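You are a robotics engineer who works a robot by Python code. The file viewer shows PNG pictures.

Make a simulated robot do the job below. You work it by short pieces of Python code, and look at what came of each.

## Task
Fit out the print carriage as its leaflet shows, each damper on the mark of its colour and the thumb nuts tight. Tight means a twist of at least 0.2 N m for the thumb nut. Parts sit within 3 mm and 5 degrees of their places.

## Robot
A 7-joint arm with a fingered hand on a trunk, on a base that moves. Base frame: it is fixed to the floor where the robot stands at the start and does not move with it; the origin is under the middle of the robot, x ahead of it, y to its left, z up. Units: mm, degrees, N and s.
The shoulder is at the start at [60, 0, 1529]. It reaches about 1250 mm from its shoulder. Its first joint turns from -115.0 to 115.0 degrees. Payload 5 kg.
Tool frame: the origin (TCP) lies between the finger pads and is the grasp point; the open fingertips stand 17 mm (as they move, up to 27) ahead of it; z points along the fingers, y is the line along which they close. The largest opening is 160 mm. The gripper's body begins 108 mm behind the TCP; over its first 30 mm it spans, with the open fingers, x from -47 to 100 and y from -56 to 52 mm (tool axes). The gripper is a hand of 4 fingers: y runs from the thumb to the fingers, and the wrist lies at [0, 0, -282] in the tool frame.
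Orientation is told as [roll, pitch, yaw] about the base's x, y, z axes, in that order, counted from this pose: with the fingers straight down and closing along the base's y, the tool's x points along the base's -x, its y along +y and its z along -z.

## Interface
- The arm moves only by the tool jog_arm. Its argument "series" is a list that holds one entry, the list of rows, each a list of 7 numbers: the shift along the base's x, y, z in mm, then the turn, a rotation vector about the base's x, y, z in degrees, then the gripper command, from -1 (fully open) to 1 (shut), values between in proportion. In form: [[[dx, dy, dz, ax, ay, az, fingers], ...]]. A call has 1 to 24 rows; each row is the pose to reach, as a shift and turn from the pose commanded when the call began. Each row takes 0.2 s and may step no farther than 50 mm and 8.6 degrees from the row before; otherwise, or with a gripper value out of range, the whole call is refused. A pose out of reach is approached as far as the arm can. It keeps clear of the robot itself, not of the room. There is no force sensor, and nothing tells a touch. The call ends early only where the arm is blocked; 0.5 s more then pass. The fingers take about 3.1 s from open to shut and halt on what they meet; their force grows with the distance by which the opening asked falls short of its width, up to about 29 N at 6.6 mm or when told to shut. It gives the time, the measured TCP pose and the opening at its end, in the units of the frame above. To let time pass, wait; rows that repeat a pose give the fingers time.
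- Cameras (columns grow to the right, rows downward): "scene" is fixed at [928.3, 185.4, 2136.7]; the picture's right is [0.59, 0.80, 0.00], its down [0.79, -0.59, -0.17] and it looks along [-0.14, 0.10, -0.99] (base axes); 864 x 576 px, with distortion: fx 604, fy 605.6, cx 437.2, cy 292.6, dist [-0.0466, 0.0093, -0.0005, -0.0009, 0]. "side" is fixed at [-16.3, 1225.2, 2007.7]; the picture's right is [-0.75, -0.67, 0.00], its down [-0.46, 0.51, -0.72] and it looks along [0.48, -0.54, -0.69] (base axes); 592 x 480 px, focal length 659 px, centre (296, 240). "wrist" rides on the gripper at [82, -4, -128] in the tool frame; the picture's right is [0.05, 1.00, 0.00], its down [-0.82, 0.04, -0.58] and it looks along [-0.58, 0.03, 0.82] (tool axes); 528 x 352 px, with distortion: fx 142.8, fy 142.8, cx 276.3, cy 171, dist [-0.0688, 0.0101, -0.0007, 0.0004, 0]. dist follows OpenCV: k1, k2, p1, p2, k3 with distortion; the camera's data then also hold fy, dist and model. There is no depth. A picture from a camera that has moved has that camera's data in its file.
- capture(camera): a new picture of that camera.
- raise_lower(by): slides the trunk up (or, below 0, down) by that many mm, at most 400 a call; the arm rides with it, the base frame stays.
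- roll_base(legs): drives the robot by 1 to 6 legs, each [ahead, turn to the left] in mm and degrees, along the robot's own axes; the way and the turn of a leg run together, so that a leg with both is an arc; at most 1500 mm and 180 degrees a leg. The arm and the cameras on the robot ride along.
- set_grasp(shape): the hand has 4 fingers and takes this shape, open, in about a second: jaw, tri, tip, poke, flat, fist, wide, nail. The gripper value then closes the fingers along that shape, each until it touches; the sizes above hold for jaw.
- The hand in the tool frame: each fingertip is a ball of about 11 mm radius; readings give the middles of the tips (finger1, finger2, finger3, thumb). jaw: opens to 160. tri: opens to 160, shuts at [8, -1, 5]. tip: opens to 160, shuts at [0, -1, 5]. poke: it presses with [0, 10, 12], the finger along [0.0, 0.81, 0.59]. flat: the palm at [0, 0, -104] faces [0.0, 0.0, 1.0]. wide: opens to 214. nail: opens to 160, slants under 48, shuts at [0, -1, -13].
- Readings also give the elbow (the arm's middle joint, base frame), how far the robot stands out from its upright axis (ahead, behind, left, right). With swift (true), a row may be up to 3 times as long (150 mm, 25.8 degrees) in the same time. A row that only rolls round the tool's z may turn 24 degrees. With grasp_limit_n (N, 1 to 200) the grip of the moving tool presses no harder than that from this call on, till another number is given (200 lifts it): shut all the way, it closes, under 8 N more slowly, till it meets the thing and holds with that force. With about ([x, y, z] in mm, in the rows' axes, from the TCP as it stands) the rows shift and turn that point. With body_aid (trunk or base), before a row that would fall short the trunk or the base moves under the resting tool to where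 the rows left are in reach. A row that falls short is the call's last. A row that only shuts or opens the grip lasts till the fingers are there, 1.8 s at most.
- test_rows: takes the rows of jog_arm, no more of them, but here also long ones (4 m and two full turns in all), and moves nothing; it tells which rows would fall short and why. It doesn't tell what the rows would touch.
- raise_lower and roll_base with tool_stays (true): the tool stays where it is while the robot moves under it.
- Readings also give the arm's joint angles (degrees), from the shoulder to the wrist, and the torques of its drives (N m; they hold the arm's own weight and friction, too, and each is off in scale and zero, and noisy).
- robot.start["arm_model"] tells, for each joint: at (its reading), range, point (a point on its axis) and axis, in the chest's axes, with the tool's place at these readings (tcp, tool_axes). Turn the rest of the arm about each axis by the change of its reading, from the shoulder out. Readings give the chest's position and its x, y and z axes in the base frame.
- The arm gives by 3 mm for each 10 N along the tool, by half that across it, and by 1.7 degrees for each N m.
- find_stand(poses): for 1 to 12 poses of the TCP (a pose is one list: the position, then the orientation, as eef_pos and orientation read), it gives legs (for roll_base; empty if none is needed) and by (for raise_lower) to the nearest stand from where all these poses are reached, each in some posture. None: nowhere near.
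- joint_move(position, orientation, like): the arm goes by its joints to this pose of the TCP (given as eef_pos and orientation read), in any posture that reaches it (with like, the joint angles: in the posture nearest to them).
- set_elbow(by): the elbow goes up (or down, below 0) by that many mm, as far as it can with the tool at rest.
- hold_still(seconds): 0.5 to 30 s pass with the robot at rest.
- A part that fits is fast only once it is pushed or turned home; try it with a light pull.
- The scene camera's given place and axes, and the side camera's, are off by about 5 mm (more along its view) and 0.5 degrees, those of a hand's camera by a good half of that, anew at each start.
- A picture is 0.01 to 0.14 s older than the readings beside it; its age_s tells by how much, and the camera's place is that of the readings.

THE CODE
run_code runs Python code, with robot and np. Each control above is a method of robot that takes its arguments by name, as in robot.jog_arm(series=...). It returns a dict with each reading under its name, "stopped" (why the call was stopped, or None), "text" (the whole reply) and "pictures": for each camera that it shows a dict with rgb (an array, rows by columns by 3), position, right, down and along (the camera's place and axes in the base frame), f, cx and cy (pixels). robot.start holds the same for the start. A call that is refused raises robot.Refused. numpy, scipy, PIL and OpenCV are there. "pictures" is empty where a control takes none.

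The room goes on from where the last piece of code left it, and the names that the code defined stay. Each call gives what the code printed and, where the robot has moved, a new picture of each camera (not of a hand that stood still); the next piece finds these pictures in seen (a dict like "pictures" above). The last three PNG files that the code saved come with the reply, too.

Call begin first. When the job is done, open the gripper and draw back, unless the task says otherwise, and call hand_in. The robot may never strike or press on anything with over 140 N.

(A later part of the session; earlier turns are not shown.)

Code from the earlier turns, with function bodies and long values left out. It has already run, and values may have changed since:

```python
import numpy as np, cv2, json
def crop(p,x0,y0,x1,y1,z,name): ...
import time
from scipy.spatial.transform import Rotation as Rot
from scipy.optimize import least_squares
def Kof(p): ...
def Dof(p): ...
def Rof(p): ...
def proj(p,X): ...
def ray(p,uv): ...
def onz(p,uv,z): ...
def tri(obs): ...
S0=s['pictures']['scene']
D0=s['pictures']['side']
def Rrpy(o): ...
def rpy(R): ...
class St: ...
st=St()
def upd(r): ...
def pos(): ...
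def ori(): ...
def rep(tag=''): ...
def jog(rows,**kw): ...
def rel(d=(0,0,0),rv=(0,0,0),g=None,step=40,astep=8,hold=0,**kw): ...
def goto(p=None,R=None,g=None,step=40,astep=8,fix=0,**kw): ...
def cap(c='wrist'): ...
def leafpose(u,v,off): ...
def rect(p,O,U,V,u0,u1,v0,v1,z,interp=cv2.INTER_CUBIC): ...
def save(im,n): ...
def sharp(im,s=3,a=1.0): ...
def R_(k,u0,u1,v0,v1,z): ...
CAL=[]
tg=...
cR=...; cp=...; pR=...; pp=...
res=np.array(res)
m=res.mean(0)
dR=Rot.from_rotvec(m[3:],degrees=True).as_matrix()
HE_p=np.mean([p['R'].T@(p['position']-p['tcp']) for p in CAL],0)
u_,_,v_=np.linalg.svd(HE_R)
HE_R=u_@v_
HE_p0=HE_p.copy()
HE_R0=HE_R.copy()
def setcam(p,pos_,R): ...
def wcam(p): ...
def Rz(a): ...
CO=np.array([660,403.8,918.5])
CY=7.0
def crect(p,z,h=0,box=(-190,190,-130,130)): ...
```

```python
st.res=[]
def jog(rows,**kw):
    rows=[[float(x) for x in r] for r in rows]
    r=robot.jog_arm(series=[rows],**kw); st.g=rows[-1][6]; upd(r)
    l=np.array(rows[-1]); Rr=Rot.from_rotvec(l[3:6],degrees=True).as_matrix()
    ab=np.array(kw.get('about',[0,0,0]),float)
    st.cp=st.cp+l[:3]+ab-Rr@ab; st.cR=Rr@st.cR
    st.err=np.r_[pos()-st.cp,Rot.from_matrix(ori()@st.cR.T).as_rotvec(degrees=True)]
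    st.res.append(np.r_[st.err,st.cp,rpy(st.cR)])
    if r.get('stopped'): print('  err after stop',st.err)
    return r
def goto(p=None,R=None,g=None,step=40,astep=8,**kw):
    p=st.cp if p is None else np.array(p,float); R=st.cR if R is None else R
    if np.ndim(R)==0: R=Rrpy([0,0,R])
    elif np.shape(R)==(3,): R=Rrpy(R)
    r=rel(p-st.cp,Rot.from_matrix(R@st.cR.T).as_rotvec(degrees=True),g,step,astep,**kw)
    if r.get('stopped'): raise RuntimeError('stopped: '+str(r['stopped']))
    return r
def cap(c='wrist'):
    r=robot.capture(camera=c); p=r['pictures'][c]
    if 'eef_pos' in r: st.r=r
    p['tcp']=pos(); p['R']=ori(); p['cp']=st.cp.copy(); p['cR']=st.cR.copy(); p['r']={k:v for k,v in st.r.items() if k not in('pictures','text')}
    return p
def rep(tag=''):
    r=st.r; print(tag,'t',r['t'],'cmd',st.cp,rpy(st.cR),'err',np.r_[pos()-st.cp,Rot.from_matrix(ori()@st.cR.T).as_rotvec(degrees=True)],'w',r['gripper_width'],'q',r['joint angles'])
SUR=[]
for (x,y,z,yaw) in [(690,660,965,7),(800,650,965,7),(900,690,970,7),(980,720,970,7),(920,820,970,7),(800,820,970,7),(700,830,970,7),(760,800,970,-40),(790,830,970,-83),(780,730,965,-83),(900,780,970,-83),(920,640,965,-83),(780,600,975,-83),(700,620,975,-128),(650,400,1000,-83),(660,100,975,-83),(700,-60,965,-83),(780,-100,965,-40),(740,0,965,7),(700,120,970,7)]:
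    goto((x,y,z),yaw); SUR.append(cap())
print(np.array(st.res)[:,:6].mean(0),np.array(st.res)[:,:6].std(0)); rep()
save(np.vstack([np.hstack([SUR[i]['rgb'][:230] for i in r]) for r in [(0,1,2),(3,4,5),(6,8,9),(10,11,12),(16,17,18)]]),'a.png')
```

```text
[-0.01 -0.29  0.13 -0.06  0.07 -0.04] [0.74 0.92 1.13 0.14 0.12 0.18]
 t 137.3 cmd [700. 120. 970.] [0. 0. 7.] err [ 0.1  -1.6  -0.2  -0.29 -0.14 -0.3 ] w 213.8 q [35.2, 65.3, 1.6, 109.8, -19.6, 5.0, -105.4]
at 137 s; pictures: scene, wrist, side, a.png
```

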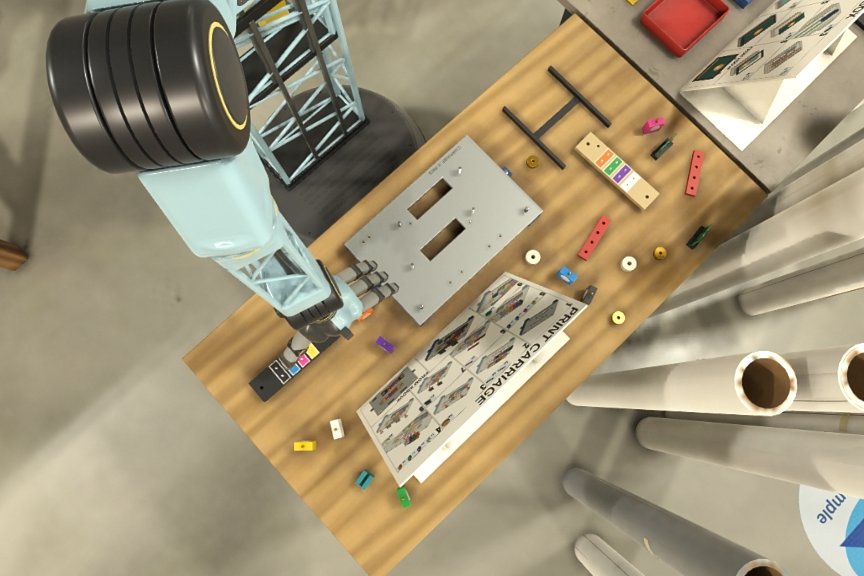

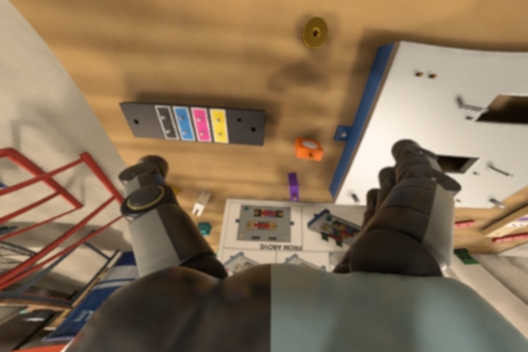

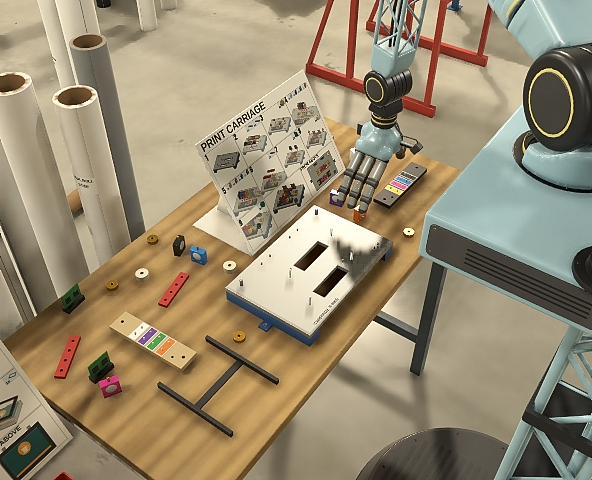

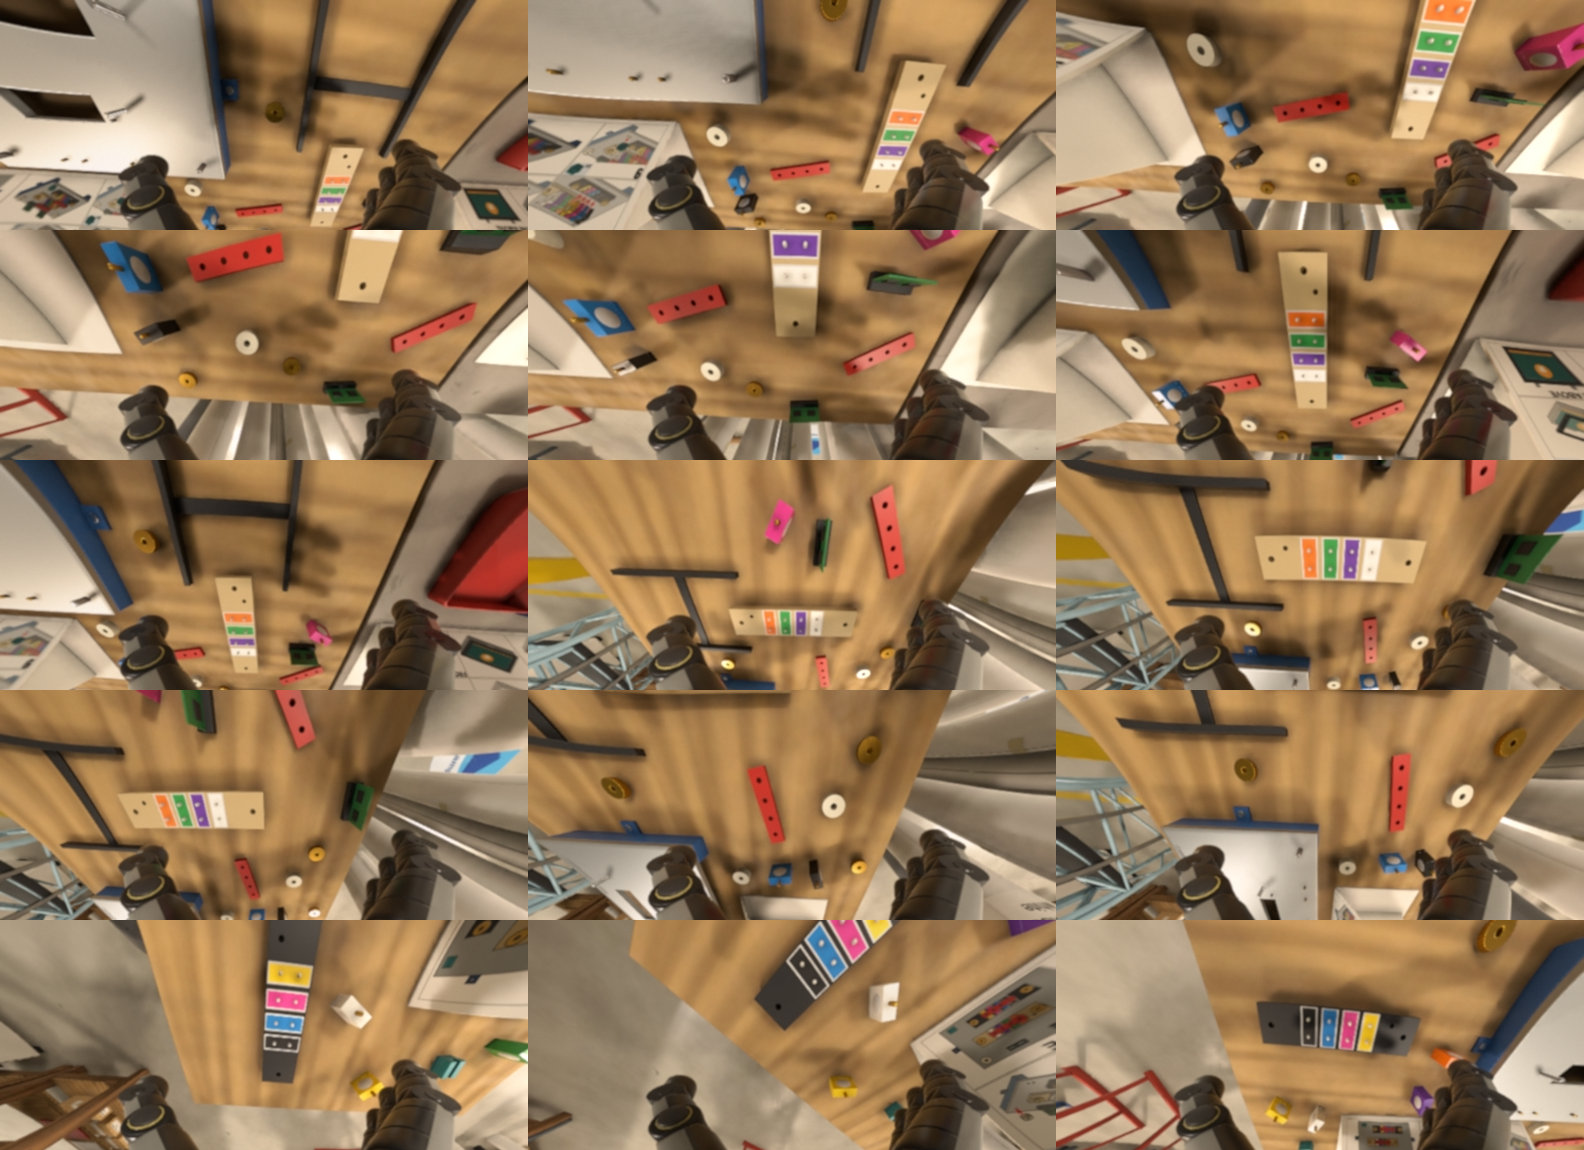

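```python
S1=seen['scene']; D1=seen['side']
def trect(p,x0,x1,y0,y1,z,h): # top view, robot at the bottom
    return rect(p,np.array([0,0,h]),np.array([0,-1.,0]),np.array([1.,0,0]),-y1,-y0,x0,x1,z)
save(np.vstack([np.hstack([trect(q,640,940,-150,150,1.5,900) for q in r]) for r in [(S0,wcam(SUR[15]),wcam(SUR[16])),(wcam(SUR[17]),wcam(SUR[18]),S1)]]),'a.png')
d=np.abs(cv2.GaussianBlur(S1['rgb'].astype(float),(0,0),1)-cv2.GaussianBlur(S0['rgb'].astype(float),(0,0),1)).max(2)
save(d*3,'b.png')
for p in SUR[15:]: print(p['tcp'],p['r']['t'],p['r']['fingertips'])
```

```text
[661.5  99.7 975.4] 130.9 [[29.2, 118.6, -11.1], [-0.1, 119.0, -12.2], [-30.4, 118.1, -10.0], [0.0, -118.9, -15.5]]
[700.3 -59.7 967. ] 132.3 [[29.2, 118.6, -11.1], [-0.1, 119.0, -12.2], [-30.4, 118.1, -10.0], [0.0, -118.9, -15.5]]
[779.2 -99.3 965.1] 134.2 [[29.2, 118.6, -11.1], [-0.1, 119.0, -12.2], [-30.4, 118.1, -10.0], [0.0, -118.9, -15.5]]
[740.9  -0.1 963.9] 135.9 [[29.2, 118.6, -11.1], [-0.1, 119.0, -12.2], [-30.4, 118.1, -10.0], [0.0, -118.9, -15.5]]
[700.1 118.4 969.8] 137.3 [[29.2, 118.6, -11.1], [-0.1, 119.0, -12.2], [-30.4, 118.1, -10.0], [0.0, -118.9, -15.5]]
at 137 s; pictures: a.png, b.png
```

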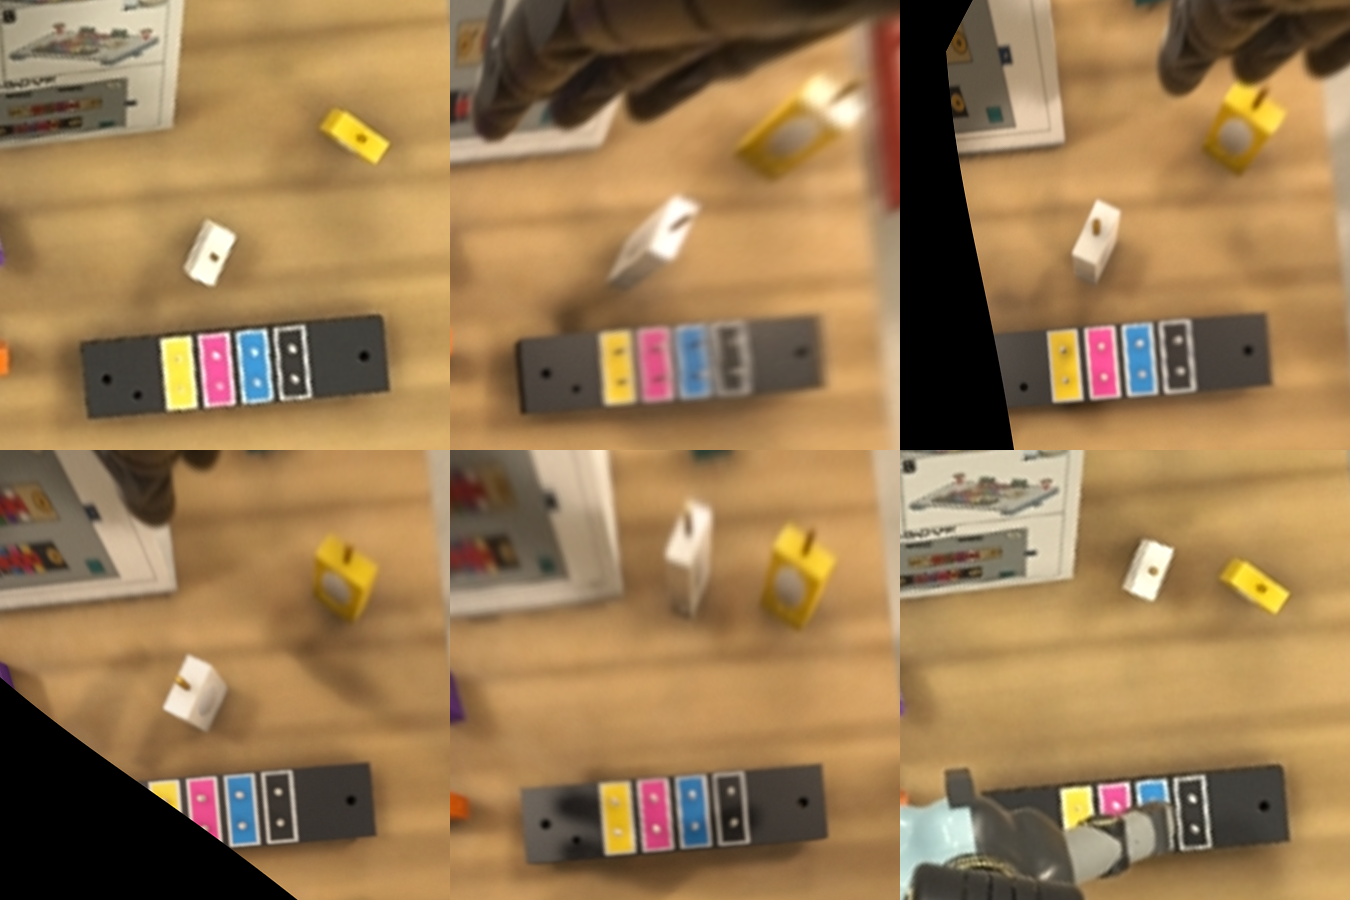

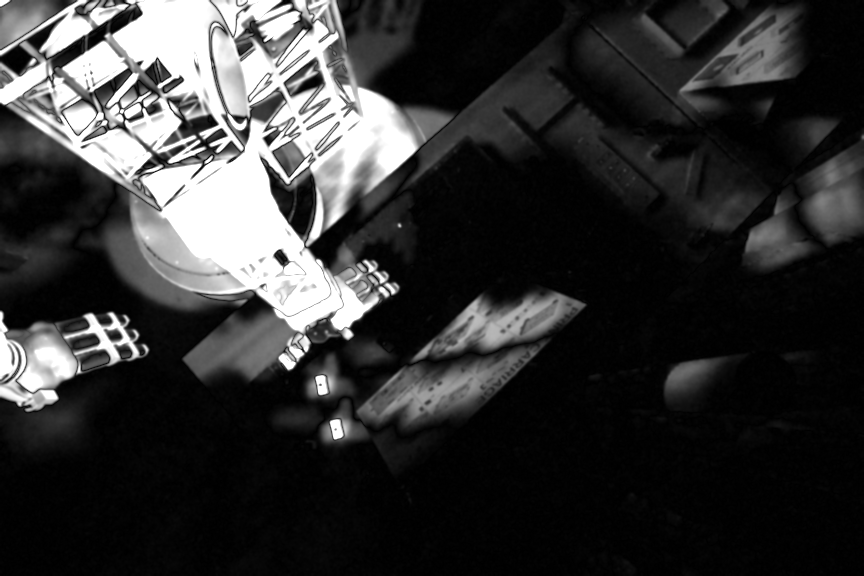

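```python
EX=np.array([1.,0,0]);EY=np.array([0,1.,0]);EZ=np.array([0,0,1.])
# hand mask for the 'wide' shape: pixels that stay constant over the survey
stk=np.stack([p['rgb'].astype(np.float32).mean(2) for p in CAL+SUR]); med=np.median(stk,0)
MASKW=np.zeros((352,528),np.uint8)
for poly in [[(112,150),(165,148),(180,195),(235,270),(235,352),(130,352),(112,210)],[(388,134),(425,132),(468,180),(460,352),(330,352),(335,255),(358,190)],[(0,352),(60,285),(150,255),(400,250),(528,330),(528,352)]]:
    cv2.fillPoly(MASKW,[np.array(poly)],1)
def patch(p,X,r,z=4,U=EX,V=EY):
    a=np.arange(-r*z,r*z+1)/z; uu,vv=np.meshgrid(a,a)
    q=proj(p,X+uu.reshape(-1,1)*U+vv.reshape(-1,1)*V).reshape(uu.shape+(2,)).astype(np.float32)
    return cv2.remap(p['rgb'].astype(np.float32),q[...,0],q[...,1],cv2.INTER_CUBIC),uu,vv,q
def scale_at(p,X):
    q=proj(p,[X,X+EX,X+EY]); return np.linalg.svd(np.stack([q[1]-q[0],q[2]-q[0]]))[1]
def inview(p,X,m=6,mask=None):
    c=(X-p['position'])@Rof(p).T
    if c[2]<=0 or np.hypot(c[0],c[1])/c[2]>2.4: return False
    u,v=proj(p,X)[0]; H,W=p['rgb'].shape[:2]
    if not(m<u<W-m and m<v<H-m): return False
    return not(mask is not None and mask[int(v),int(u)])
def hole(p,X,sr=4.0,rad=5.5,sign=1):
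    im,uu,vv,q=patch(p,np.array(X,float),12); g=sign*im[...,0]**1.0
    sc=cv2.GaussianBlur(g,(0,0),6)-cv2.GaussianBlur(g,(0,0),16); sc[np.hypot(uu,vv)>sr]=1e9
    i=np.unravel_index(sc.argmin(),sc.shape); c=np.array([uu[i],vv[i]]); 
    for it in range(8):
        d=np.hypot(uu-c[0],vv-c[1]); ring=(d>rad)&(d<rad+1.2); ins=d<rad
        A=np.c_[np.ones(ring.sum()),uu[ring],vv[ring]]; k=np.linalg.lstsq(A,g[ring],rcond=None)[0]
        w=(k[0]+k[1]*uu+k[2]*vv-g)*ins; pk=w.max(); w=np.clip(w-0.25*pk,0,None)
        if w.sum()<=0: return None,0
        c=np.array([(w*uu).sum(),(w*vv).sum()])/w.sum()
        if np.hypot(*c)>sr+1: return None,0
    return proj(p,X+c[0]*EX+c[1]*EY)[0],pk
def cs(x,y): return (440+x/4-0.375,40+y/4-0.375)
def cs2(x,y): return (230+x/4-0.375,230+y/4-0.375)
PT={'T1':(cs(592,414),900),'Tk':(cs(633,424),900),'T2':(cs(828,627),900),'K1':(cs2(386,406),900),'Kk':(cs2(341,413),900),'K2':(cs2(127,630),900),
'pul1':(cs(372,868),894),'pul2':(cs(757,893),894),'nutA':(cs(372,485),894),'nutB':(cs2(346,167),894),'nutC':(cs(881,852),894),'nutD':(cs(713,1110),894)}
for i,c in enumerate([(655,732),(631,770),(608,808),(584,847)]): PT['a%d'%i]=(cs(*c),883)
for i,c in enumerate([(1034,467),(1026,507),(1017,550),(1008,593)]): PT['b%d'%i]=(cs(*c),883)
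X3={k:onz(S0,uv,z) for k,(uv,z) in PT.items()}
WP=CAL+SUR
SCp,SCR=S0['position'].copy(),Rof(S0); SDp,SDR=D0['position'].copy(),Rof(D0)
def scam(p): return setcam(p,SCp,SCR)
def dcam(p): return setcam(p,SDp,SDR)
def collect(sr):
    ob=[]
    for ci,p in enumerate([scam(S0),dcam(D0)]+[wcam(p) for p in WP]):
        for k,X in X3.items():
            if not inview(p,X,10,MASKW if ci>1 else None): continue
            if ci>1 and scale_at(p,X)[1]<0.33: continue
            uv,pk=hole(p,X,sr,4.6 if k[0] in 'ab' else 5.5)
            if uv is not None and pk>12: ob.append((ci,k,uv))
    return ob
def rv2R(v): return Rot.from_rotvec(v,degrees=True).as_matrix()
def bundle(ob,perpose=None):
    global SCp,SCR,SDp,SDR,HE_p,HE_R
    ks=list(X3); n=len(WP)
    cis=sorted(set(o[0] for o in ob)); G={ci:([ks.index(o[1]) for o in ob if o[0]==ci],np.array([o[2] for o in ob if o[0]==ci])) for ci in cis}
    def unpack(x): return (S0['position']+x[:3],Rof(S0)@rv2R(x[3:6]),D0['position']+x[6:9],Rof(D0)@rv2R(x[9:12]),HE_p0+x[12:15],HE_R0@rv2R(x[15:18]),x[18:18+3*len(ks)].reshape(-1,3),x[18+3*len(ks):].reshape(-1,6))
    def f(x,full=False):
        a,b,c,d,e,g,X,pp=unpack(x); r=[]
        for ci in cis:
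            if ci==0: p=setcam(S0,a,b)
            elif ci==1: p=setcam(D0,c,d)
            else:
                w=WP[ci-2]; cp,cR=w['cp'],w['cR']
                if perpose: cp=cp+pp[ci-2,:3]; cR=rv2R(pp[ci-2,3:])@cR
                p=setcam(w,cp+cR@e,g@cR.T)
            r.append((proj(p,X[G[ci][0]])-G[ci][1]).ravel()/0.15)
        if full: return r
        r.append(x[:18]/np.array([8,8,8,.7,.7,.7]*2+[4,4,4,.5,.5,.5]))
        if perpose: r.append((pp/np.array([perpose[0]]*3+[perpose[1]]*3)).ravel())
        return np.concatenate(r)
    x0=np.r_[np.zeros(18),np.concatenate([X3[k] for k in ks]),np.zeros(6*n if perpose else 0)]
    o=least_squares(f,x0,loss='soft_l1',x_scale='jac',max_nfev=30)
    SCp,SCR,SDp,SDR,HE_p,HE_R,X,pp=unpack(o.x)
    for k,x in zip(ks,X): X3[k]=x
    rr=f(o.x,True); print('cams',o.x[:18]); print('med px',[(ci,len(r)//2,round(float(np.median(np.abs(r))*.15),2)) for ci,r in zip(cis,rr)])
    return pp
t0=time.time()
for sr in (6,4,2.5):
    ob=collect(sr); bundle(ob)
print(time.time()-t0)
for k in X3: print(k,X3[k],sum(o[1]==k for o in ob))
```

```text
cams [ 0.64 -0.59 -1.57  0.04  0.02  0.1   0.23 -0.16 -0.87  0.01  0.02 -0.09  0.7   0.38 -1.7  -0.09  0.04 -0.1 ]
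med px [(0, 20, 0.36), (1, 14, 0.3), (7, 1, 0.8), (9, 3, 1.5), (10, 2, 1.13), (11, 2, 0.04), (12, 2, 2.02), (13, 1, 0.47), (15, 1, 1.23), (16, 2, 0.53), (17, 6, 0.99), (18, 5, 0.05), (19, 7, 0.18), (20, 3, 0.08), (21, 5, 1.15), (22, 2, 0.15), (23, 7, 0.84), (24, 4, 0.36), (25, 2, 0.96), (26, 4, 0.32), (27, 8, 1.19), (28, 5, 2.01), (29, 6, 1.78)]
cams [ 2.54  0.52 -2.86  0.12  0.06 -0.18  3.78 -4.16 -5.43  0.05 -0.09 -0.21  0.15  0.97 -0.88 -0.23  0.22  0.22]
med px [(0, 18, 0.46), (1, 10, 0.17), (2, 1, 0.29), (8, 1, 0.69), (9, 5, 0.51), (10, 3, 0.46), (11, 2, 0.02), (13, 2, 0.31), (14, 2, 0.64), (15, 2, 0.83), (16, 3, 0.45), (17, 6, 0.19), (18, 6, 0.14), (19, 11, 0.3), (20, 5, 0.57), (21, 7, 0.32), (22, 2, 0.07), (23, 9, 0.64), (24, 5, 0.09), (25, 7, 0.24), (26, 5, 0.51), (27, 6, 0.68), (28, 5, 1.46), (29, 5, 1.07), (30, 1, 0.48), (32, 1, 2.57)]
cams [ 2.68  0.45 -2.56  0.17  0.1  -0.43  4.96 -5.92 -8.86  0.07 -0.06 -0.15 -0.73  0.83 -0.41 -0.16  0.14  0.35]
med px [(0, 10, 0.21), (1, 11, 0.22), (2, 1, 0.23), (6, 1, 0.42), (7, 1, 0.9), (8, 1, 0.17), (9, 4, 0.09), (10, 3, 0.19), (11, 2, 0.06), (13, 1, 0.67), (14, 2, 0.43), (15, 2, 0.49), (16, 4, 0.26), (17, 7, 0.22), (18, 6, 0.09), (19, 10, 0.2), (20, 6, 0.59), (21, 9, 0.17), (22, 3, 0.45), (23, 9, 0.68), (24, 6, 0.1), (25, 6, 0.41), (26, 5, 0.34), (27, 4, 0.11), (28, 3, 0.9), (29, 5, 0.69), (30, 1, 0.56), (32, 1, 0.48), (33, 1, 0.05), (34, 1, 0.09)]
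24.4839026927948
T1 [696.35 770.78 901.47] 9
Tk [713.08 785.36 901.05] 8
T2 [864.62 797.55 900.54] 11
K1 [693.48  74.64 896.09] 2
Kk [682.64  53.42 895.58] 3
K2 [707.41 -99.79 888.99] 4
pul1 [821.19 521.35 895.97] 13
pul2 [954.05 675.03 894.07] 4
nutA [654.69 651.9  896.43] 10
nutB [573.51 127.82 889.83] 3
nutC [977.18 743.27 893.63] 5
nutD [1027.03  583.66  896.86] 4
a0 [847.68 691.53 872.32] 8
a1 [857.76 662.31 875.05] 7
a2 [867.64 639.43 877.56] 5
a3 [873.14 618.42 875.11] 5
b0 [846.92 957.47 882.95] 6
b1 [864.08 939.98 878.39] 6
b2 [883.72 915.72 877.82] 7
b3 [898.29 895.26 881.09] 6
at 137 s; pictures: none, as the robot has not moved
```

```python
HE_p=HE_p0.copy(); HE_R=HE_R0.copy(); SCp,SCR=S0['position'].copy(),Rof(S0); SDp,SDR=D0['position'].copy(),Rof(D0)
DOG=[]
for p in WP:
    g=np.log(p['rgb'][...,0].astype(np.float32)+25); DOG.append(cv2.GaussianBlur(g,(0,0),3)-cv2.GaussianBlur(g,(0,0),1))
def search(X0,offs=[np.zeros(3)]):
    a=np.arange(-14,14.1,1.); G=np.stack(np.meshgrid(a,a,np.arange(-14,14.1,1.)),-1).reshape(-1,3)+X0; sc=np.zeros(len(G))
    for p,dg in zip(WP,DOG):
        w=wcam(p)
        for o in offs:
            if not inview(w,X0+o,14,MASKW) or scale_at(w,X0+o)[1]<0.3: continue
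            q=proj(w,G+o).astype(np.float32); sc+=np.clip(cv2.remap(dg,q[None,:,0],q[None,:,1],cv2.INTER_LINEAR)[0],-.05,.15)
    return G[sc.argmax()]
X3={k:onz(S0,uv,z-8) for k,(uv,z) in PT.items()}
for grp in [['T1','Tk','T2'],['K1','Kk','K2'],['a0','a1','a2','a3'],['b0','b1','b2','b3'],['pul1'],['pul2'],['nutA'],['nutB'],['nutC'],['nutD']]:
    b=X3[grp[0]].copy(); n=search(b,[X3[k]-b for k in grp]); print(grp,n,n-b)
    for k in grp: X3[k]=X3[k]+n-b
# fixed cameras by resection on these points
def ds(x,y): return (40+x/5-0.4,210+y/5-0.4)
def ds2(x,y): return (200+x/5-0.4,180+y/5-0.4)
PD={'T1':ds(717,735),'Tk':ds(661,735),'T2':ds(412,557),'pul1':ds(947,275),'pul2':ds(509,315),'nutA':ds(995,628),'nutC':ds(359,370),'nutD':ds(560,142),'nutB':ds2(1044,257),'K1':ds2(922,94),'Kk':ds2(961,85)}
for i,c in enumerate([(627,449),(655,410),(682,372),(709,335)]): PD['a%d'%i]=ds(*c)
for i,c in enumerate([(107,802),(127,751),(146,702),(165,654)]): PD['b%d'%i]=ds(*c)
ob=[o for o in collect(3) if o[0]>1]+[(0,k,np.array(v[0])) for k,v in PT.items()]+[(1,k,np.array(v)) for k,v in PD.items()]
bundle(ob)
for sr in (3,2.5):
    ob=collect(sr); bundle(ob)
for k in X3: print(k,X3[k],sum(o[1]==k for o in ob))
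```

```text
['T1', 'Tk', 'T2'] [694.13 770.72 900.  ] [ 8. -4.  8.]
['K1', 'Kk', 'K2'] [690.65  87.6  903.  ] [ 5.  9. 11.]
['a0', 'a1', 'a2', 'a3'] [852.43 690.14 889.  ] [ 7. -5. 14.]
['b0', 'b1', 'b2', 'b3'] [847.18 955.26 883.  ] [-6. -9.  8.]
['pul1'] [813.52 528.43 879.  ] [-1.  7. -7.]
['pul2'] [939.25 686.87 889.  ] [-8.  8.  3.]
['nutA'] [656.62 651.66 874.  ] [ 11.  -2. -12.]
['nutB'] [574.72 141.02 892.  ] [7. 8. 6.]
['nutC'] [964.72 744.19 883.  ] [-5. -3. -3.]
['nutD'] [1018.14  581.23  882.  ] [-5. -5. -4.]
cams [  2.7    7.63 -12.28   0.11   0.02   0.13   2.52   8.26  -5.23   0.89  -0.75  -0.63  -2.25   0.97  -0.04  -0.18  -0.15   0.38]
med px [(0, 20, 0.66), (1, 19, 0.98), (4, 3, 0.22), (8, 1, 0.07), (9, 4, 0.32), (10, 3, 0.42), (11, 2, 1.34), (12, 3, 0.46), (13, 4, 0.81), (14, 1, 0.36), (15, 2, 0.12), (16, 3, 0.31), (17, 7, 0.3), (18, 9, 0.25), (19, 11, 0.29), (20, 10, 0.36), (21, 10, 0.24), (22, 2, 0.44), (23, 6, 0.54), (24, 7, 0.27), (25, 7, 0.34), (26, 10, 0.16), (27, 9, 0.31), (28, 8, 1.22), (29, 4, 0.51), (31, 3, 0.19), (32, 1, 0.36), (33, 1, 0.53), (34, 4, 0.82), (35, 4, 0.13)]
cams [  2.08   2.55 -10.19  -0.1    0.08   0.29   2.12   6.74  -4.55   0.86  -0.75  -0.64  -2.42   1.21  -0.21  -0.23  -0.15   0.41]
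med px [(0, 14, 0.09), (1, 8, 0.32), (2, 1, 0.73), (4, 3, 0.24), (8, 1, 0.36), (9, 4, 0.14), (10, 3, 0.15), (11, 2, 1.35), (12, 3, 0.67), (13, 3, 0.62), (14, 2, 0.4), (15, 1, 0.36), (16, 2, 0.14), (17, 8, 0.4), (18, 9, 0.13), (19, 12, 0.51), (20, 11, 0.33), (21, 9, 0.15), (22, 2, 0.41), (23, 8, 0.51), (24, 7, 0.34), (25, 9, 0.38), (26, 10, 0.15), (27, 9, 0.4), (28, 8, 0.97), (29, 4, 0.17), (30, 1, 0.64), (31, 3, 0.26), (32, 2, 0.25), (33, 1, 0.07), (34, 4, 0.59), (35, 4, 0.22)]
cams [-8.17  1.48 -8.74 -0.14  0.56  0.28 23.43  9.94 -8.45  1.07 -1.22 -0.2  -2.66  1.57 -0.55 -0.33 -0.21  0.41]
med px [(0, 18, 0.15), (1, 6, 0.06), (2, 1, 0.3), (4, 3, 0.18), (8, 1, 0.39), (9, 4, 0.22), (10, 3, 0.19), (11, 2, 1.58), (12, 2, 0.24), (13, 4, 0.32), (14, 2, 0.39), (15, 1, 0.47), (16, 2, 0.15), (17, 8, 0.31), (18, 8, 0.17), (19, 12, 0.38), (20, 11, 0.3), (21, 10, 0.21), (22, 2, 0.35), (23, 7, 0.51), (24, 7, 0.19), (25, 10, 0.29), (26, 10, 0.16), (27, 7, 0.47), (28, 6, 0.65), (29, 4, 0.14), (30, 1, 0.64), (31, 3, 0.25), (32, 2, 0.2), (33, 1, 0.14), (34, 4, 0.38), (35, 4, 0.29)]
T1 [696.76 770.53 901.53] 10
Tk [713.71 785.26 901.29] 9
T2 [865.11 797.53 900.05] 11
K1 [692.45  86.42 902.81] 9
Kk [682.56  65.81 902.07] 10
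K2 [708.49 -84.53 900.28] 6
pul1 [810.51 529.53 887.61] 10
pul2 [941.57 686.83 890.59] 8
nutA [660.74 645.69 880.65] 6
nutB [577.25 140.25 898.26] 7
nutC [969.47 743.79 878.34] 5
nutD [1021.7   578.53  880.04] 4
a0 [853.48 690.16 890.27] 11
a1 [862.13 666.41 890.86] 12
a2 [870.88 643.03 890.16] 11
a3 [879.46 619.59 890.29] 10
b0 [847.18 957.8  882.19] 7
b1 [861.18 940.   879.87] 5
b2 [879.67 911.09 888.83] 7
b3 [896.6  894.55 881.96] 8
at 137 s; pictures: none, as the robot has not moved
```

```python
for k in list(X3):
    if k[0] not in 'TKa': del X3[k]
ob=[o for o in collect(3) if o[0]>1]+[(0,k,np.array(v[0])) for k,v in PT.items() if k in X3]+[(1,k,np.array(v)) for k,v in PD.items() if k in X3]
bundle(ob)
for k in PT:
    if k not in X3: X3[k],e=tri([(scam(S0),np.array(PT[k][0])),(dcam(D0),np.array(PD[k]))]); print(k,X3[k],e)
for sr in (3,2.5):
    ob=collect(sr); bundle(ob)
pp=bundle(ob,(0.5,0.1)); print(pp.std(0))
for k in X3: print(k,X3[k],sum(o[1]==k for o in ob))
```

```text
cams [ -0.19   5.38 -10.93   0.03   0.21   0.24  -0.18  -4.72   5.62   0.06  -0.35  -0.35  -2.43   1.29   0.77  -0.25  -0.16   0.41]
med px [(0, 10, 0.09), (1, 9, 0.06), (4, 2, 0.28), (9, 2, 0.12), (10, 1, 0.14), (11, 1, 1.29), (12, 2, 0.08), (13, 3, 0.31), (16, 2, 0.13), (17, 7, 0.29), (18, 5, 0.11), (19, 5, 0.34), (20, 5, 0.52), (21, 5, 0.12), (22, 2, 0.41), (23, 4, 0.4), (24, 3, 0.15), (25, 7, 0.3), (26, 6, 0.08), (27, 4, 0.39), (28, 4, 1.02), (29, 4, 0.24), (31, 2, 0.29), (32, 2, 0.1), (33, 1, 0.08), (34, 3, 0.43), (35, 3, 0.24)]
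pul1 [821.95 521.23 894.43] [[-0.0, -0.0], [-0.0, -0.0]]
pul2 [953.47 676.2  894.04] [[0.2, 0.0], [0.1, 0.0]]
nutA [656.04 651.82 893.72] [[-0.2, -0.0], [-0.2, -0.0]]
nutB [577.34 139.79 894.25] [[-0.2, -0.0], [-0.2, 0.0]]
nutC [976.2  743.85 893.9 ] [[0.4, 0.0], [0.4, 0.1]]
nutD [1028.26  585.4   893.14] [[0.4, 0.0], [0.3, 0.1]]
b0 [862.42 954.74 887.69] [[0.3, 0.0], [0.3, 0.0]]
b1 [877.17 935.16 888.89] [[0.2, 0.0], [0.2, 0.0]]
b2 [892.87 915.36 888.44] [[0.3, 0.0], [0.3, 0.1]]
b3 [908.41 895.46 888.25] [[0.4, 0.0], [0.3, 0.1]]
cams [ -4.41   2.95 -11.81  -0.06   0.39   0.29   1.93  -3.13   3.72   0.16  -0.46  -0.37  -2.26   1.15   2.81  -0.21  -0.11   0.4 ]
med px [(0, 20, 0.09), (1, 20, 0.09), (2, 1, 0.23), (4, 3, 0.27), (6, 2, 0.95), (8, 1, 0.12), (9, 4, 0.08), (10, 3, 0.17), (11, 1, 1.03), (12, 2, 0.12), (13, 5, 0.42), (14, 2, 0.41), (15, 2, 0.22), (16, 4, 0.21), (17, 8, 0.28), (18, 9, 0.11), (19, 11, 0.22), (20, 11, 0.29), (21, 10, 0.27), (22, 3, 0.45), (23, 8, 0.49), (24, 7, 0.12), (25, 9, 0.46), (26, 10, 0.11), (27, 9, 0.4), (28, 8, 0.8), (29, 5, 0.28), (30, 1, 0.57), (31, 3, 0.33), (32, 2, 0.1), (33, 1, 0.05), (34, 4, 0.71), (35, 4, 0.18)]
cams [  0.55   2.59 -10.69  -0.08   0.16   0.28  -0.85  -1.94   2.54   0.21  -0.31  -0.36  -2.23   1.23   1.11  -0.22  -0.11   0.39]
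med px [(0, 20, 0.12), (1, 20, 0.11), (2, 1, 0.25), (4, 3, 0.27), (6, 2, 1.02), (7, 1, 1.31), (8, 1, 0.13), (9, 4, 0.08), (10, 3, 0.26), (11, 1, 1.09), (12, 2, 0.11), (13, 5, 0.37), (14, 2, 0.34), (15, 2, 0.27), (16, 4, 0.18), (17, 8, 0.29), (18, 9, 0.1), (19, 11, 0.26), (20, 11, 0.29), (21, 9, 0.25), (22, 3, 0.45), (23, 8, 0.49), (24, 7, 0.13), (25, 8, 0.33), (26, 10, 0.08), (27, 9, 0.39), (28, 8, 0.82), (29, 5, 0.29), (30, 1, 0.54), (31, 3, 0.31), (32, 2, 0.09), (33, 1, 0.05), (34, 4, 0.72), (35, 4, 0.19)]
cams [-2.22 -0.17 -9.36 -0.2   0.26  0.3  -1.08  0.11 -0.32  0.28 -0.15 -0.21 -1.07  0.19 -0.73  0.    0.17  0.29]
med px [(0, 20, 0.04), (1, 20, 0.04), (2, 1, 0.04), (4, 3, 0.03), (6, 2, 0.03), (7, 1, 0.07), (8, 1, 0.01), (9, 4, 0.04), (10, 3, 0.03), (11, 1, 0.03), (12, 2, 0.02), (13, 5, 0.03), (14, 2, 0.03), (15, 2, 0.06), (16, 4, 0.09), (17, 8, 0.04), (18, 9, 0.04), (19, 11, 0.03), (20, 11, 0.03), (21, 9, 0.05), (22, 3, 0.06), (23, 8, 0.05), (24, 7, 0.02), (25, 8, 0.05), (26, 10, 0.03), (27, 9, 0.04), (28, 8, 0.06), (29, 5, 0.03), (30, 1, 0.03), (31, 3, 0.01), (32, 2, 0.04), (33, 1, 0.02), (34, 4, 0.04), (35, 4, 0.04)]
[0.43 0.72 0.66 0.07 0.05 0.11]
T1 [696.7  770.97 901.86] 11
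Tk [713.63 785.69 901.88] 10
T2 [864.48 797.47 902.13] 12
K1 [692.5   85.58 901.91] 9
Kk [682.28  65.35 901.7 ] 10
K2 [707.68 -84.08 901.63] 7
a0 [853.09 689.61 891.2 ] 12
a1 [861.67 666.16 891.42] 12
a2 [870.35 642.71 891.42] 12
a3 [878.89 619.33 891.54] 11
pul1 [821.47 521.05 896.07] 15
pul2 [953.3  675.65 896.29] 8
nutA [655.29 652.41 895.98] 14
nutB [576.62 140.06 896.13] 7
nutC [976.   743.44 896.15] 8
nutD [1027.56  584.44  896.69] 5
b0 [861.48 954.6  891.33] 7
b1 [876.91 934.93 891.3 ] 6
b2 [892.33 915.24 891.28] 8
b3 [907.73 895.59 891.21] 8
at 137 s; pictures: none, as the robot has not moved
```

```python
cnt=np.array([sum(o[0]==i+2 for o in ob) for i in range(len(WP))])
A=[];B=[];C=[];Dq=[]
for i,p in enumerate(WP):
    if cnt[i]<5: continue
    rd=np.r_[p['tcp']-p['cp'],Rot.from_matrix(p['R']@p['cR'].T).as_rotvec(degrees=True)]
    Rc=Rof(p).T@HE_R0; cm=np.r_[p['position']-Rc@HE_p0-p['cp'],Rot.from_matrix(Rc@p['cR'].T).as_rotvec(degrees=True)]
    A.append(pp[i]);B.append(rd);C.append(cm)
    print(i,cnt[i],'move',np.round(p['cp']-WP[i-1]['cp']),'vis',pp[i],'read',rd)
A=np.array(A);B=np.array(B);C=np.array(C)
print([round(np.corrcoef(A[:,j],B[:,j])[0,1],2) for j in range(6)],[round(np.corrcoef(A[:,j],C[:,j])[0,1],2) for j in range(6)],[round(np.corrcoef(B[:,j],C[:,j])[0,1],2) for j in range(6)])
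print(A.std(0),B.std(0),C.std(0),(A-B).std(0),(A-C).std(0))
```

```text
11 5 move [-21.  81.  68.] vis [ 0.58 -0.47  0.75 -0.18 -0.05 -0.15] read [-1.04 -2.35  0.23 -0.21 -0.41 -0.31]
15 8 move [110. -10.   0.] vis [-0.18 -0.23  1.12 -0.02 -0.14  0.12] read [ 0.   -1.    2.1   0.19  0.12  0.2 ]
16 9 move [100.  40.   5.] vis [-0.27  0.35  0.73 -0.01  0.16  0.17] read [-0.1  -0.6   1.7   0.07  0.21  0.2 ]
17 11 move [80. 30.  0.] vis [-0.67  0.75 -0.27  0.02 -0.02  0.15] read [-0.1  -0.1  -1.4   0.09  0.11  0.2 ]
18 11 move [-60. 100.   0.] vis [-0.05 -1.45  1.07  0.01  0.02  0.01] read [-0.2 -0.6 -1.  -0.  -0.   0.1]
19 9 move [-120.    0.    0.] vis [0.17 0.35 0.32 0.23 0.01 0.15] read [-0.7  -0.4   0.5   0.1   0.01  0.1 ]
21 8 move [ 60. -30.   0.] vis [ 0.21 -1.07 -0.2  -0.03  0.04 -0.15] read [ 0.9  -1.9  -0.8  -0.09  0.21 -0.1 ]
22 7 move [30. 30.  0.] vis [ 0.37  0.01 -0.18  0.01 -0.01 -0.04] read [ 1.5  -0.7  -0.1  -0.04  0.3  -0.4 ]
23 8 move [ -10. -100.   -5.] vis [-0.24  0.87 -0.85 -0.   -0.07 -0.  ] read [-0.6   0.3  -1.2  -0.11  0.09 -0.1 ]
24 10 move [120.  50.   5.] vis [ 0.04 -0.74 -0.5  -0.05  0.02  0.  ] read [-0.5   0.3  -0.7  -0.14  0.29 -0.1 ]
25 9 move [  20. -140.   -5.] vis [ 0.13 -1.84 -0.94  0.03  0.04 -0.09] read [-0.2 -1.6 -1.4  0.   0.  -0. ]
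26 8 move [-140.  -40.   10.] vis [-1.35 -1.74  1.51  0.01 -0.07 -0.13] read [-1.5  -1.7   1.9  -0.1  -0.01 -0.1 ]
27 5 move [-80.  20.   0.] vis [-0.43  0.23 -0.07 -0.01  0.02 -0.15] read [-0.7  0.9  0.3 -0.2 -0.1 -0.3]
[np.float64(0.46), np.float64(0.6), np.float64(0.76), np.float64(0.56), np.float64(0.24), np.float64(0.78)] [np.float64(0.68), np.float64(0.67), np.float64(0.93), np.float64(0.5), np.float64(0.33), np.float64(0.84)] [np.float64(0.66), np.float64(0.7), np.float64(0.75), np.float64(0.78), np.float64(0.95), np.float64(0.94)]
[0.48 0.89 0.75 0.09 0.07 0.12] [0.75 0.92 1.2  0.12 0.18 0.2 ] [0.76 0.87 0.88 0.11 0.19 0.15] [0.68 0.81 0.8  0.1  0.18 0.13] [0.56 0.72 0.34 0.1  0.18 0.08]
at 137 s; pictures: none, as the robot has not moved
```

```python
for i,p in enumerate(WP): p['vp']=p['cp']+pp[i,:3]; p['vR']=rv2R(pp[i,3:])@p['cR']
def wcam(p):
    cp=p.get('vp',p['cp']); cR=p.get('vR',p['cR']); return setcam(p,cp+cR@HE_p,HE_R@cR.T)
def samp(img,q): 
    q=q.astype(np.float32); return cv2.remap(img,q[...,0],q[...,1],cv2.INTER_CUBIC,borderMode=cv2.BORDER_REPLICATE)
def measure(p,P,T,rng=3.0,mask=None,N=None,pol=0,minstr=4,wts=None):
    """edge offsets along the image normal. N: 3D direction that fixes the sign of the normal"""
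    img=p['rgb'].astype(np.float32); H,W=img.shape[:2]
    if wts is not None: img=(img@np.array(wts,np.float32))[...,None].repeat(3,2)
    q=proj(p,P); t=proj(p,P+T*0.5)-q; t/=np.linalg.norm(t,axis=1,keepdims=True)+1e-12; n=np.c_[-t[:,1],t[:,0]]
    if N is not None: n*=np.sign(((proj(p,P+N*0.5)-q)*n).sum(1))[:,None]
    c=(P-p['position'])@Rof(p).T
    ok=(c[:,2]>0)&(np.hypot(c[:,0],c[:,1])<2.3*c[:,2])&(q[:,0]>5)&(q[:,0]<W-6)&(q[:,1]>5)&(q[:,1]<H-6)
    if mask is not None: ok&=mask[np.clip(q[:,1],0,H-1).astype(int),np.clip(q[:,0],0,W-1).astype(int)]==0
    a=np.arange(-rng-2,rng+2.01,0.25)
    pr=sum(samp(img,q[:,None]+a[None,:,None]*n[:,None]+k*t[:,None]) for k in(-1,0,1))/3
    gr=(pr[:,4:]-pr[:,:-4]); a=a[2:-2]
    G=np.linalg.norm(gr,axis=2)/1.732
    if np.any(pol): G=G*(gr.sum(2)*np.reshape(pol,(-1,1))>=0)
    Gs=G*(np.abs(a)<=rng)*(1-0.25*(a/rng)**2); i=Gs.argmax(1); pk=G[np.arange(len(G)),i]
    w=np.clip(G-0.6*pk[:,None],0,None)*(np.abs(a[None]-a[i][:,None])<=1.5); d=(w*a).sum(1)/(w.sum(1)+1e-9)
    ok&=(pk>minstr)&(np.abs(a[i])<rng-0.01)
    return q+n*d[:,None],n,ok,pk,d
def segpts(A,B,ds,trim=2.0):
    A=np.array(A,float);B=np.array(B,float);L=np.linalg.norm(B-A); m=max(1,int((L-2*trim)/ds)+1)
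    f=np.linspace(trim/L,1-trim/L,m) if m>1 else np.array([.5]); return A+f[:,None]*(B-A),np.tile((B-A)/L,(m,1))
def rectedges(cx,cy,hx,hy,z,ds,inward=False,trim=3,nn=None):
    P=[];T=[];N=[]
    for k,(a,b,n) in enumerate([((1,-1),(1,1),(1,0)),((-1,-1),(-1,1),(-1,0)),((-1,1),(1,1),(0,1)),((-1,-1),(1,-1),(0,-1))]):
        A=np.array([cx+a[0]*hx,cy+a[1]*hy,z]);B=np.array([cx+b[0]*hx,cy+b[1]*hy,z])
        L=np.linalg.norm(B-A); p_,t_=segpts(A,B,ds if nn is None else (L-2*trim)/(nn[k//2]-0.5),trim); P.append(p_);T.append(t_);N.append(np.tile(np.r_[n,0]*(-1. if inward else 1.),(len(p_),1)))
    return np.vstack(P),np.vstack(T),np.vstack(N)
def platemodel(m):
    e=[rectedges(0,0,m[0],m[1],0,0,nn=(50,34),trim=6),rectedges(m[2],m[3],m[6],m[7],0,0,True,4,nn=(16,5)),rectedges(m[4],m[5],m[6],m[7],0,0,True,4,nn=(16,5))]
    return [np.vstack(z) for z in zip(*e)]
pm=np.array([116,177,16.5,-20,-66,20,16,51.]); cpose=np.array([663,402,920.5,7.0])
def toW(P,pose): return P@Rz(pose[3]).T+pose[:3]
VIEWS=[S0,D0]+WP
def camof(i): return scam(VIEWS[0]) if i==0 else dcam(VIEWS[1]) if i==1 else wcam(VIEWS[i])
def plateobs(rng):
    P,T,N=platemodel(pm); R=Rz(cpose[3]); Pw=toW(P,cpose); Tw=T@R.T; Nw=N@R.T; out={}
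    for i in range(len(VIEWS)):
        p=camof(i); q,n,ok,pk,d=measure(p,Pw,Tw,rng,MASKW if i>1 else None,Nw,pol=-1,minstr=8)
        v=p['position']-Pw; dist=np.linalg.norm(v,axis=1); ok&=((v*Nw).sum(1)<0)
        if i>1: ok&=dist<420
        if ok.sum()>10: out[i]=(np.where(ok)[0],q[ok],n[ok])
    return out
def bundle2(ob,eo,sp=(0.7,0.11),free=True):
    global SCp,SCR,SDp,SDR,HE_p,HE_R,pm,cpose
    ks=list(X3); n=len(WP); nk=3*len(ks)
    G={ci:([ks.index(o[1]) for o in ob if o[0]==ci],np.array([o[2] for o in ob if o[0]==ci])) for ci in set(o[0] for o in ob)}
    def unpack(x): return (S0['position']+x[:3],Rof(S0)@rv2R(x[3:6]),D0['position']+x[6:9],Rof(D0)@rv2R(x[9:12]),HE_p0+x[12:15],HE_R0@rv2R(x[15:18]),x[18:26],x[26:30],x[30:33],x[33:33+nk].reshape(-1,3),x[33+nk:].reshape(-1,6))
    def f(x,full=False):
        a,b,c,d,e,g,m,cps,bias,X,pq=unpack(x); r=[]; rr=[]; Pw=toW(platemodel(m)[0],cps)
        for ci in range(n+2):
            if ci==0: p=setcam(S0,a,b)
            elif ci==1: p=setcam(D0,c,d)
            else:
                w=WP[ci-2]; cp=w['cp']+pq[ci-2,:3]; cR=rv2R(pq[ci-2,3:])@w['cR']; p=setcam(w,cp+cR@e,g@cR.T)
            if ci in G: r.append((proj(p,X[G[ci][0]])-G[ci][1]).ravel()/0.08)
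            if ci in eo:
                idx,q,nn=eo[ci]; z=((proj(p,Pw[idx])-q)*nn).sum(1)+bias[min(ci,2)]; r.append(z/0.2); rr.append((ci,len(z),round(float(np.median(np.abs(z))),2)))
        if full: return rr
        r.append(x[:18]/np.array([8,8,8,.7,.7,.7]*2+[4,4,4,.5,.5,.5])); r.append(bias/0.2)
        r=np.concatenate(r); r=np.sign(r)*np.sqrt(2*np.log1p(r*r/2))
        return np.r_[r,(pq/np.array([sp[0]]*3+[sp[1]]*3)).ravel()]
    rv=lambda R:Rot.from_matrix(R).as_rotvec(degrees=True)
    x0=np.r_[SCp-S0['position'],rv(Rof(S0).T@SCR),SDp-D0['position'],rv(Rof(D0).T@SDR),HE_p-HE_p0,rv(HE_R0.T@HE_R),pm,cpose,0,0,0,np.concatenate([X3[k] for k in ks]),np.concatenate([np.r_[p['vp']-p['cp'],rv(p['vR']@p['cR'].T)] for p in WP])]
    o=least_squares(f,x0,x_scale='jac',max_nfev=12)
    SCp,SCR,SDp,SDR,HE_p,HE_R,pm,cpose,bias,X,pq=unpack(o.x)
    for k,x in zip(ks,X): X3[k]=x
    for i,p in enumerate(WP): p['vp']=p['cp']+pq[i,:3]; p['vR']=rv2R(pq[i,3:])@p['cR']
    print('cams',o.x[:18],'\nplate',pm,cpose,'bias',bias,'pose sd',pq.std(0)); return f(o.x,True)
t0=time.time()
for rng in (5,2):
    eo=plateobs(rng); rr=bundle2(ob,eo)
print(rr,time.time()-t0)
```

```text
cams [-7.55 -0.2  -6.51 -0.19  0.5   0.31  0.17  1.19  1.85  0.31 -0.22 -0.2  -1.09 -0.05 -2.07  0.03  0.17  0.33] 
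plate [114.63 174.67  16.66 -19.95 -65.38  20.19  15.56  50.35] [664.68 405.26 922.51   6.4 ] bias [0.2  0.14 0.42] pose sd [0.61 0.91 0.9  0.14 0.13 0.17]
cams [-7.41  0.02 -7.32 -0.19  0.49  0.32  1.37  1.39  1.21  0.31 -0.24 -0.18 -1.23  0.12 -1.62  0.02  0.16  0.32] 
plate [114.54 174.55  16.66 -19.96 -65.3   20.14  15.55  50.33] [664.83 405.42 922.1    6.4 ] bias [0.23 0.12 0.44] pose sd [0.65 0.87 0.92 0.15 0.13 0.17]
[(0, 125, 0.07), (1, 126, 0.05), (2, 167, 0.12), (3, 122, 0.09), (4, 72, 0.08), (5, 120, 0.09), (6, 134, 0.09), (7, 95, 0.14), (8, 136, 0.11), (9, 210, 0.15), (10, 161, 0.09), (11, 143, 0.1), (12, 122, 0.13), (13, 205, 0.15), (14, 124, 0.09), (15, 116, 0.12), (16, 57, 0.07), (17, 38, 0.09), (22, 18, 0.06), (28, 22, 0.1), (29, 87, 0.09), (30, 167, 0.12), (35, 38, 0.11)] 88.01207447052002
at 137 s; pictures: none, as the robot has not moved
```

```python
for k in X3: print(k,X3[k])
def frame2(A,B):
    ey=(A-B); ey[2]=0; L=np.linalg.norm(ey); ey/=L; ex=np.cross(ey,EZ); return np.r_[(A+B)/2,np.degrees(np.arctan2(ex[1],ex[0]))],L
poseT,LT=frame2(X3['T1'],X3['T2']); poseK,LK=frame2(X3['K2'],X3['K1'])
def toL(P,pose): return (np.array(P)-pose[:3])@Rz(pose[3])
print(poseT,LT,toL(X3['Tk'],poseT)); print(poseK,LK,toL(X3['Kk'],poseK))
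print('strip',np.linalg.norm(X3['a0']-X3['a3']),np.linalg.norm(X3['b0']-X3['b3']))
def prect(p,pose,box,z,h=0):
    R=Rz(pose[3]); return rect(p,pose[:3]+[0,0,h],-R[:,1],R[:,0],*box,z)
def grid(im,box,z,step=10):
    im=np.ascontiguousarray(im.astype(np.uint8))
    for u in np.arange(np.ceil(box[0]/step)*step,box[1],step):
        for v in np.arange(np.ceil(box[2]/step)*step,box[3],step):
            cv2.circle(im,(int(round((u-box[0])*z)),int(round((box[3]-v)*z))),2 if (u==0 or v==0) else 1,(255,0,0),-1)
    return im
bx=(-110,110,-35,35)
save(np.vstack([grid(prect(wcam(SUR[9]),poseT,bx,5),bx,5),grid(prect(wcam(SUR[18]),poseK,bx,5),bx,5),grid(prect(scam(S0),poseK,bx,5),bx,5)]),'a.png')
def view(p,X,r,n=300):
    "virtual pinhole view aimed at X, upright"
    d=np.array(X,float)-p['position']; d/=np.linalg.norm(d); U=np.cross(d,EZ); U/=np.linalg.norm(U); V=np.cross(U,d)
    return rect(p,np.array(X,float),U,V,-r,r,-r,r,n/(2*r))[:n,:n]
def bestviews(X,views,k,f=lambda el,sc:sc):
    L=[]
    for p in views:
        w=wcam(p)
        if not inview(w,np.array(X,float),25,MASKW): continue
        d=w['position']-X; el=np.degrees(np.arcsin(d[2]/np.linalg.norm(d))); dep=-d@Rof(w)[2]
        L.append((f(el,143/dep),el,w))
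    L.sort(key=lambda t:-t[0]); return L[:k]
rows=[]
for X in [X3['nutA']-[0,0,4],X3['pul1']-[0,0,4],(890,552,903),(795,899,905)]:
    b=bestviews(np.array(X,float),WP,5,lambda el,sc:sc*np.cos(np.radians(el))); print([round(t[1]) for t in b]); rows.append(np.hstack([view(t[2],X,35) for t in b]))
save(np.vstack(rows),'b.png')
```

```text
T1 [696.85 771.33 902.88]
Tk [713.76 786.04 902.91]
T2 [864.38 797.81 903.06]
K1 [692.51  85.56 903.32]
Kk [682.25  65.4  903.14]
K2 [707.35 -83.76 903.05]
a0 [853.03 689.9  891.98]
a1 [861.58 666.46 892.16]
a2 [870.26 643.04 892.18]
a3 [878.8  619.69 892.29]
pul1 [821.41 521.28 896.58]
pul2 [953.22 675.94 897.05]
nutA [655.41 652.67 896.7 ]
nutB [576.74 139.93 897.03]
nutC [975.85 743.83 897.  ]
nutD [1027.54  584.78  897.18]
b0 [861.39 954.78 892.32]
b1 [876.83 935.14 892.26]
b2 [892.25 915.46 892.22]
b3 [907.62 895.83 892.13]
[780.61 784.57 902.97  98.98] 169.61198060584675 [11.89 65.81 -0.06]
[ 699.93    0.9   903.18 -174.99] 169.96772310187924 [ 11.98 -65.8   -0.04]
strip 74.79719046489207 74.92014822308185
[38, 43, 51, 32, 54]
[34, 53, 55, 50, 30]
[37, 39, 52, 41, 46]
[41, 62, 19, 60, 45]
at 137 s; pictures: a.png, b.png
```

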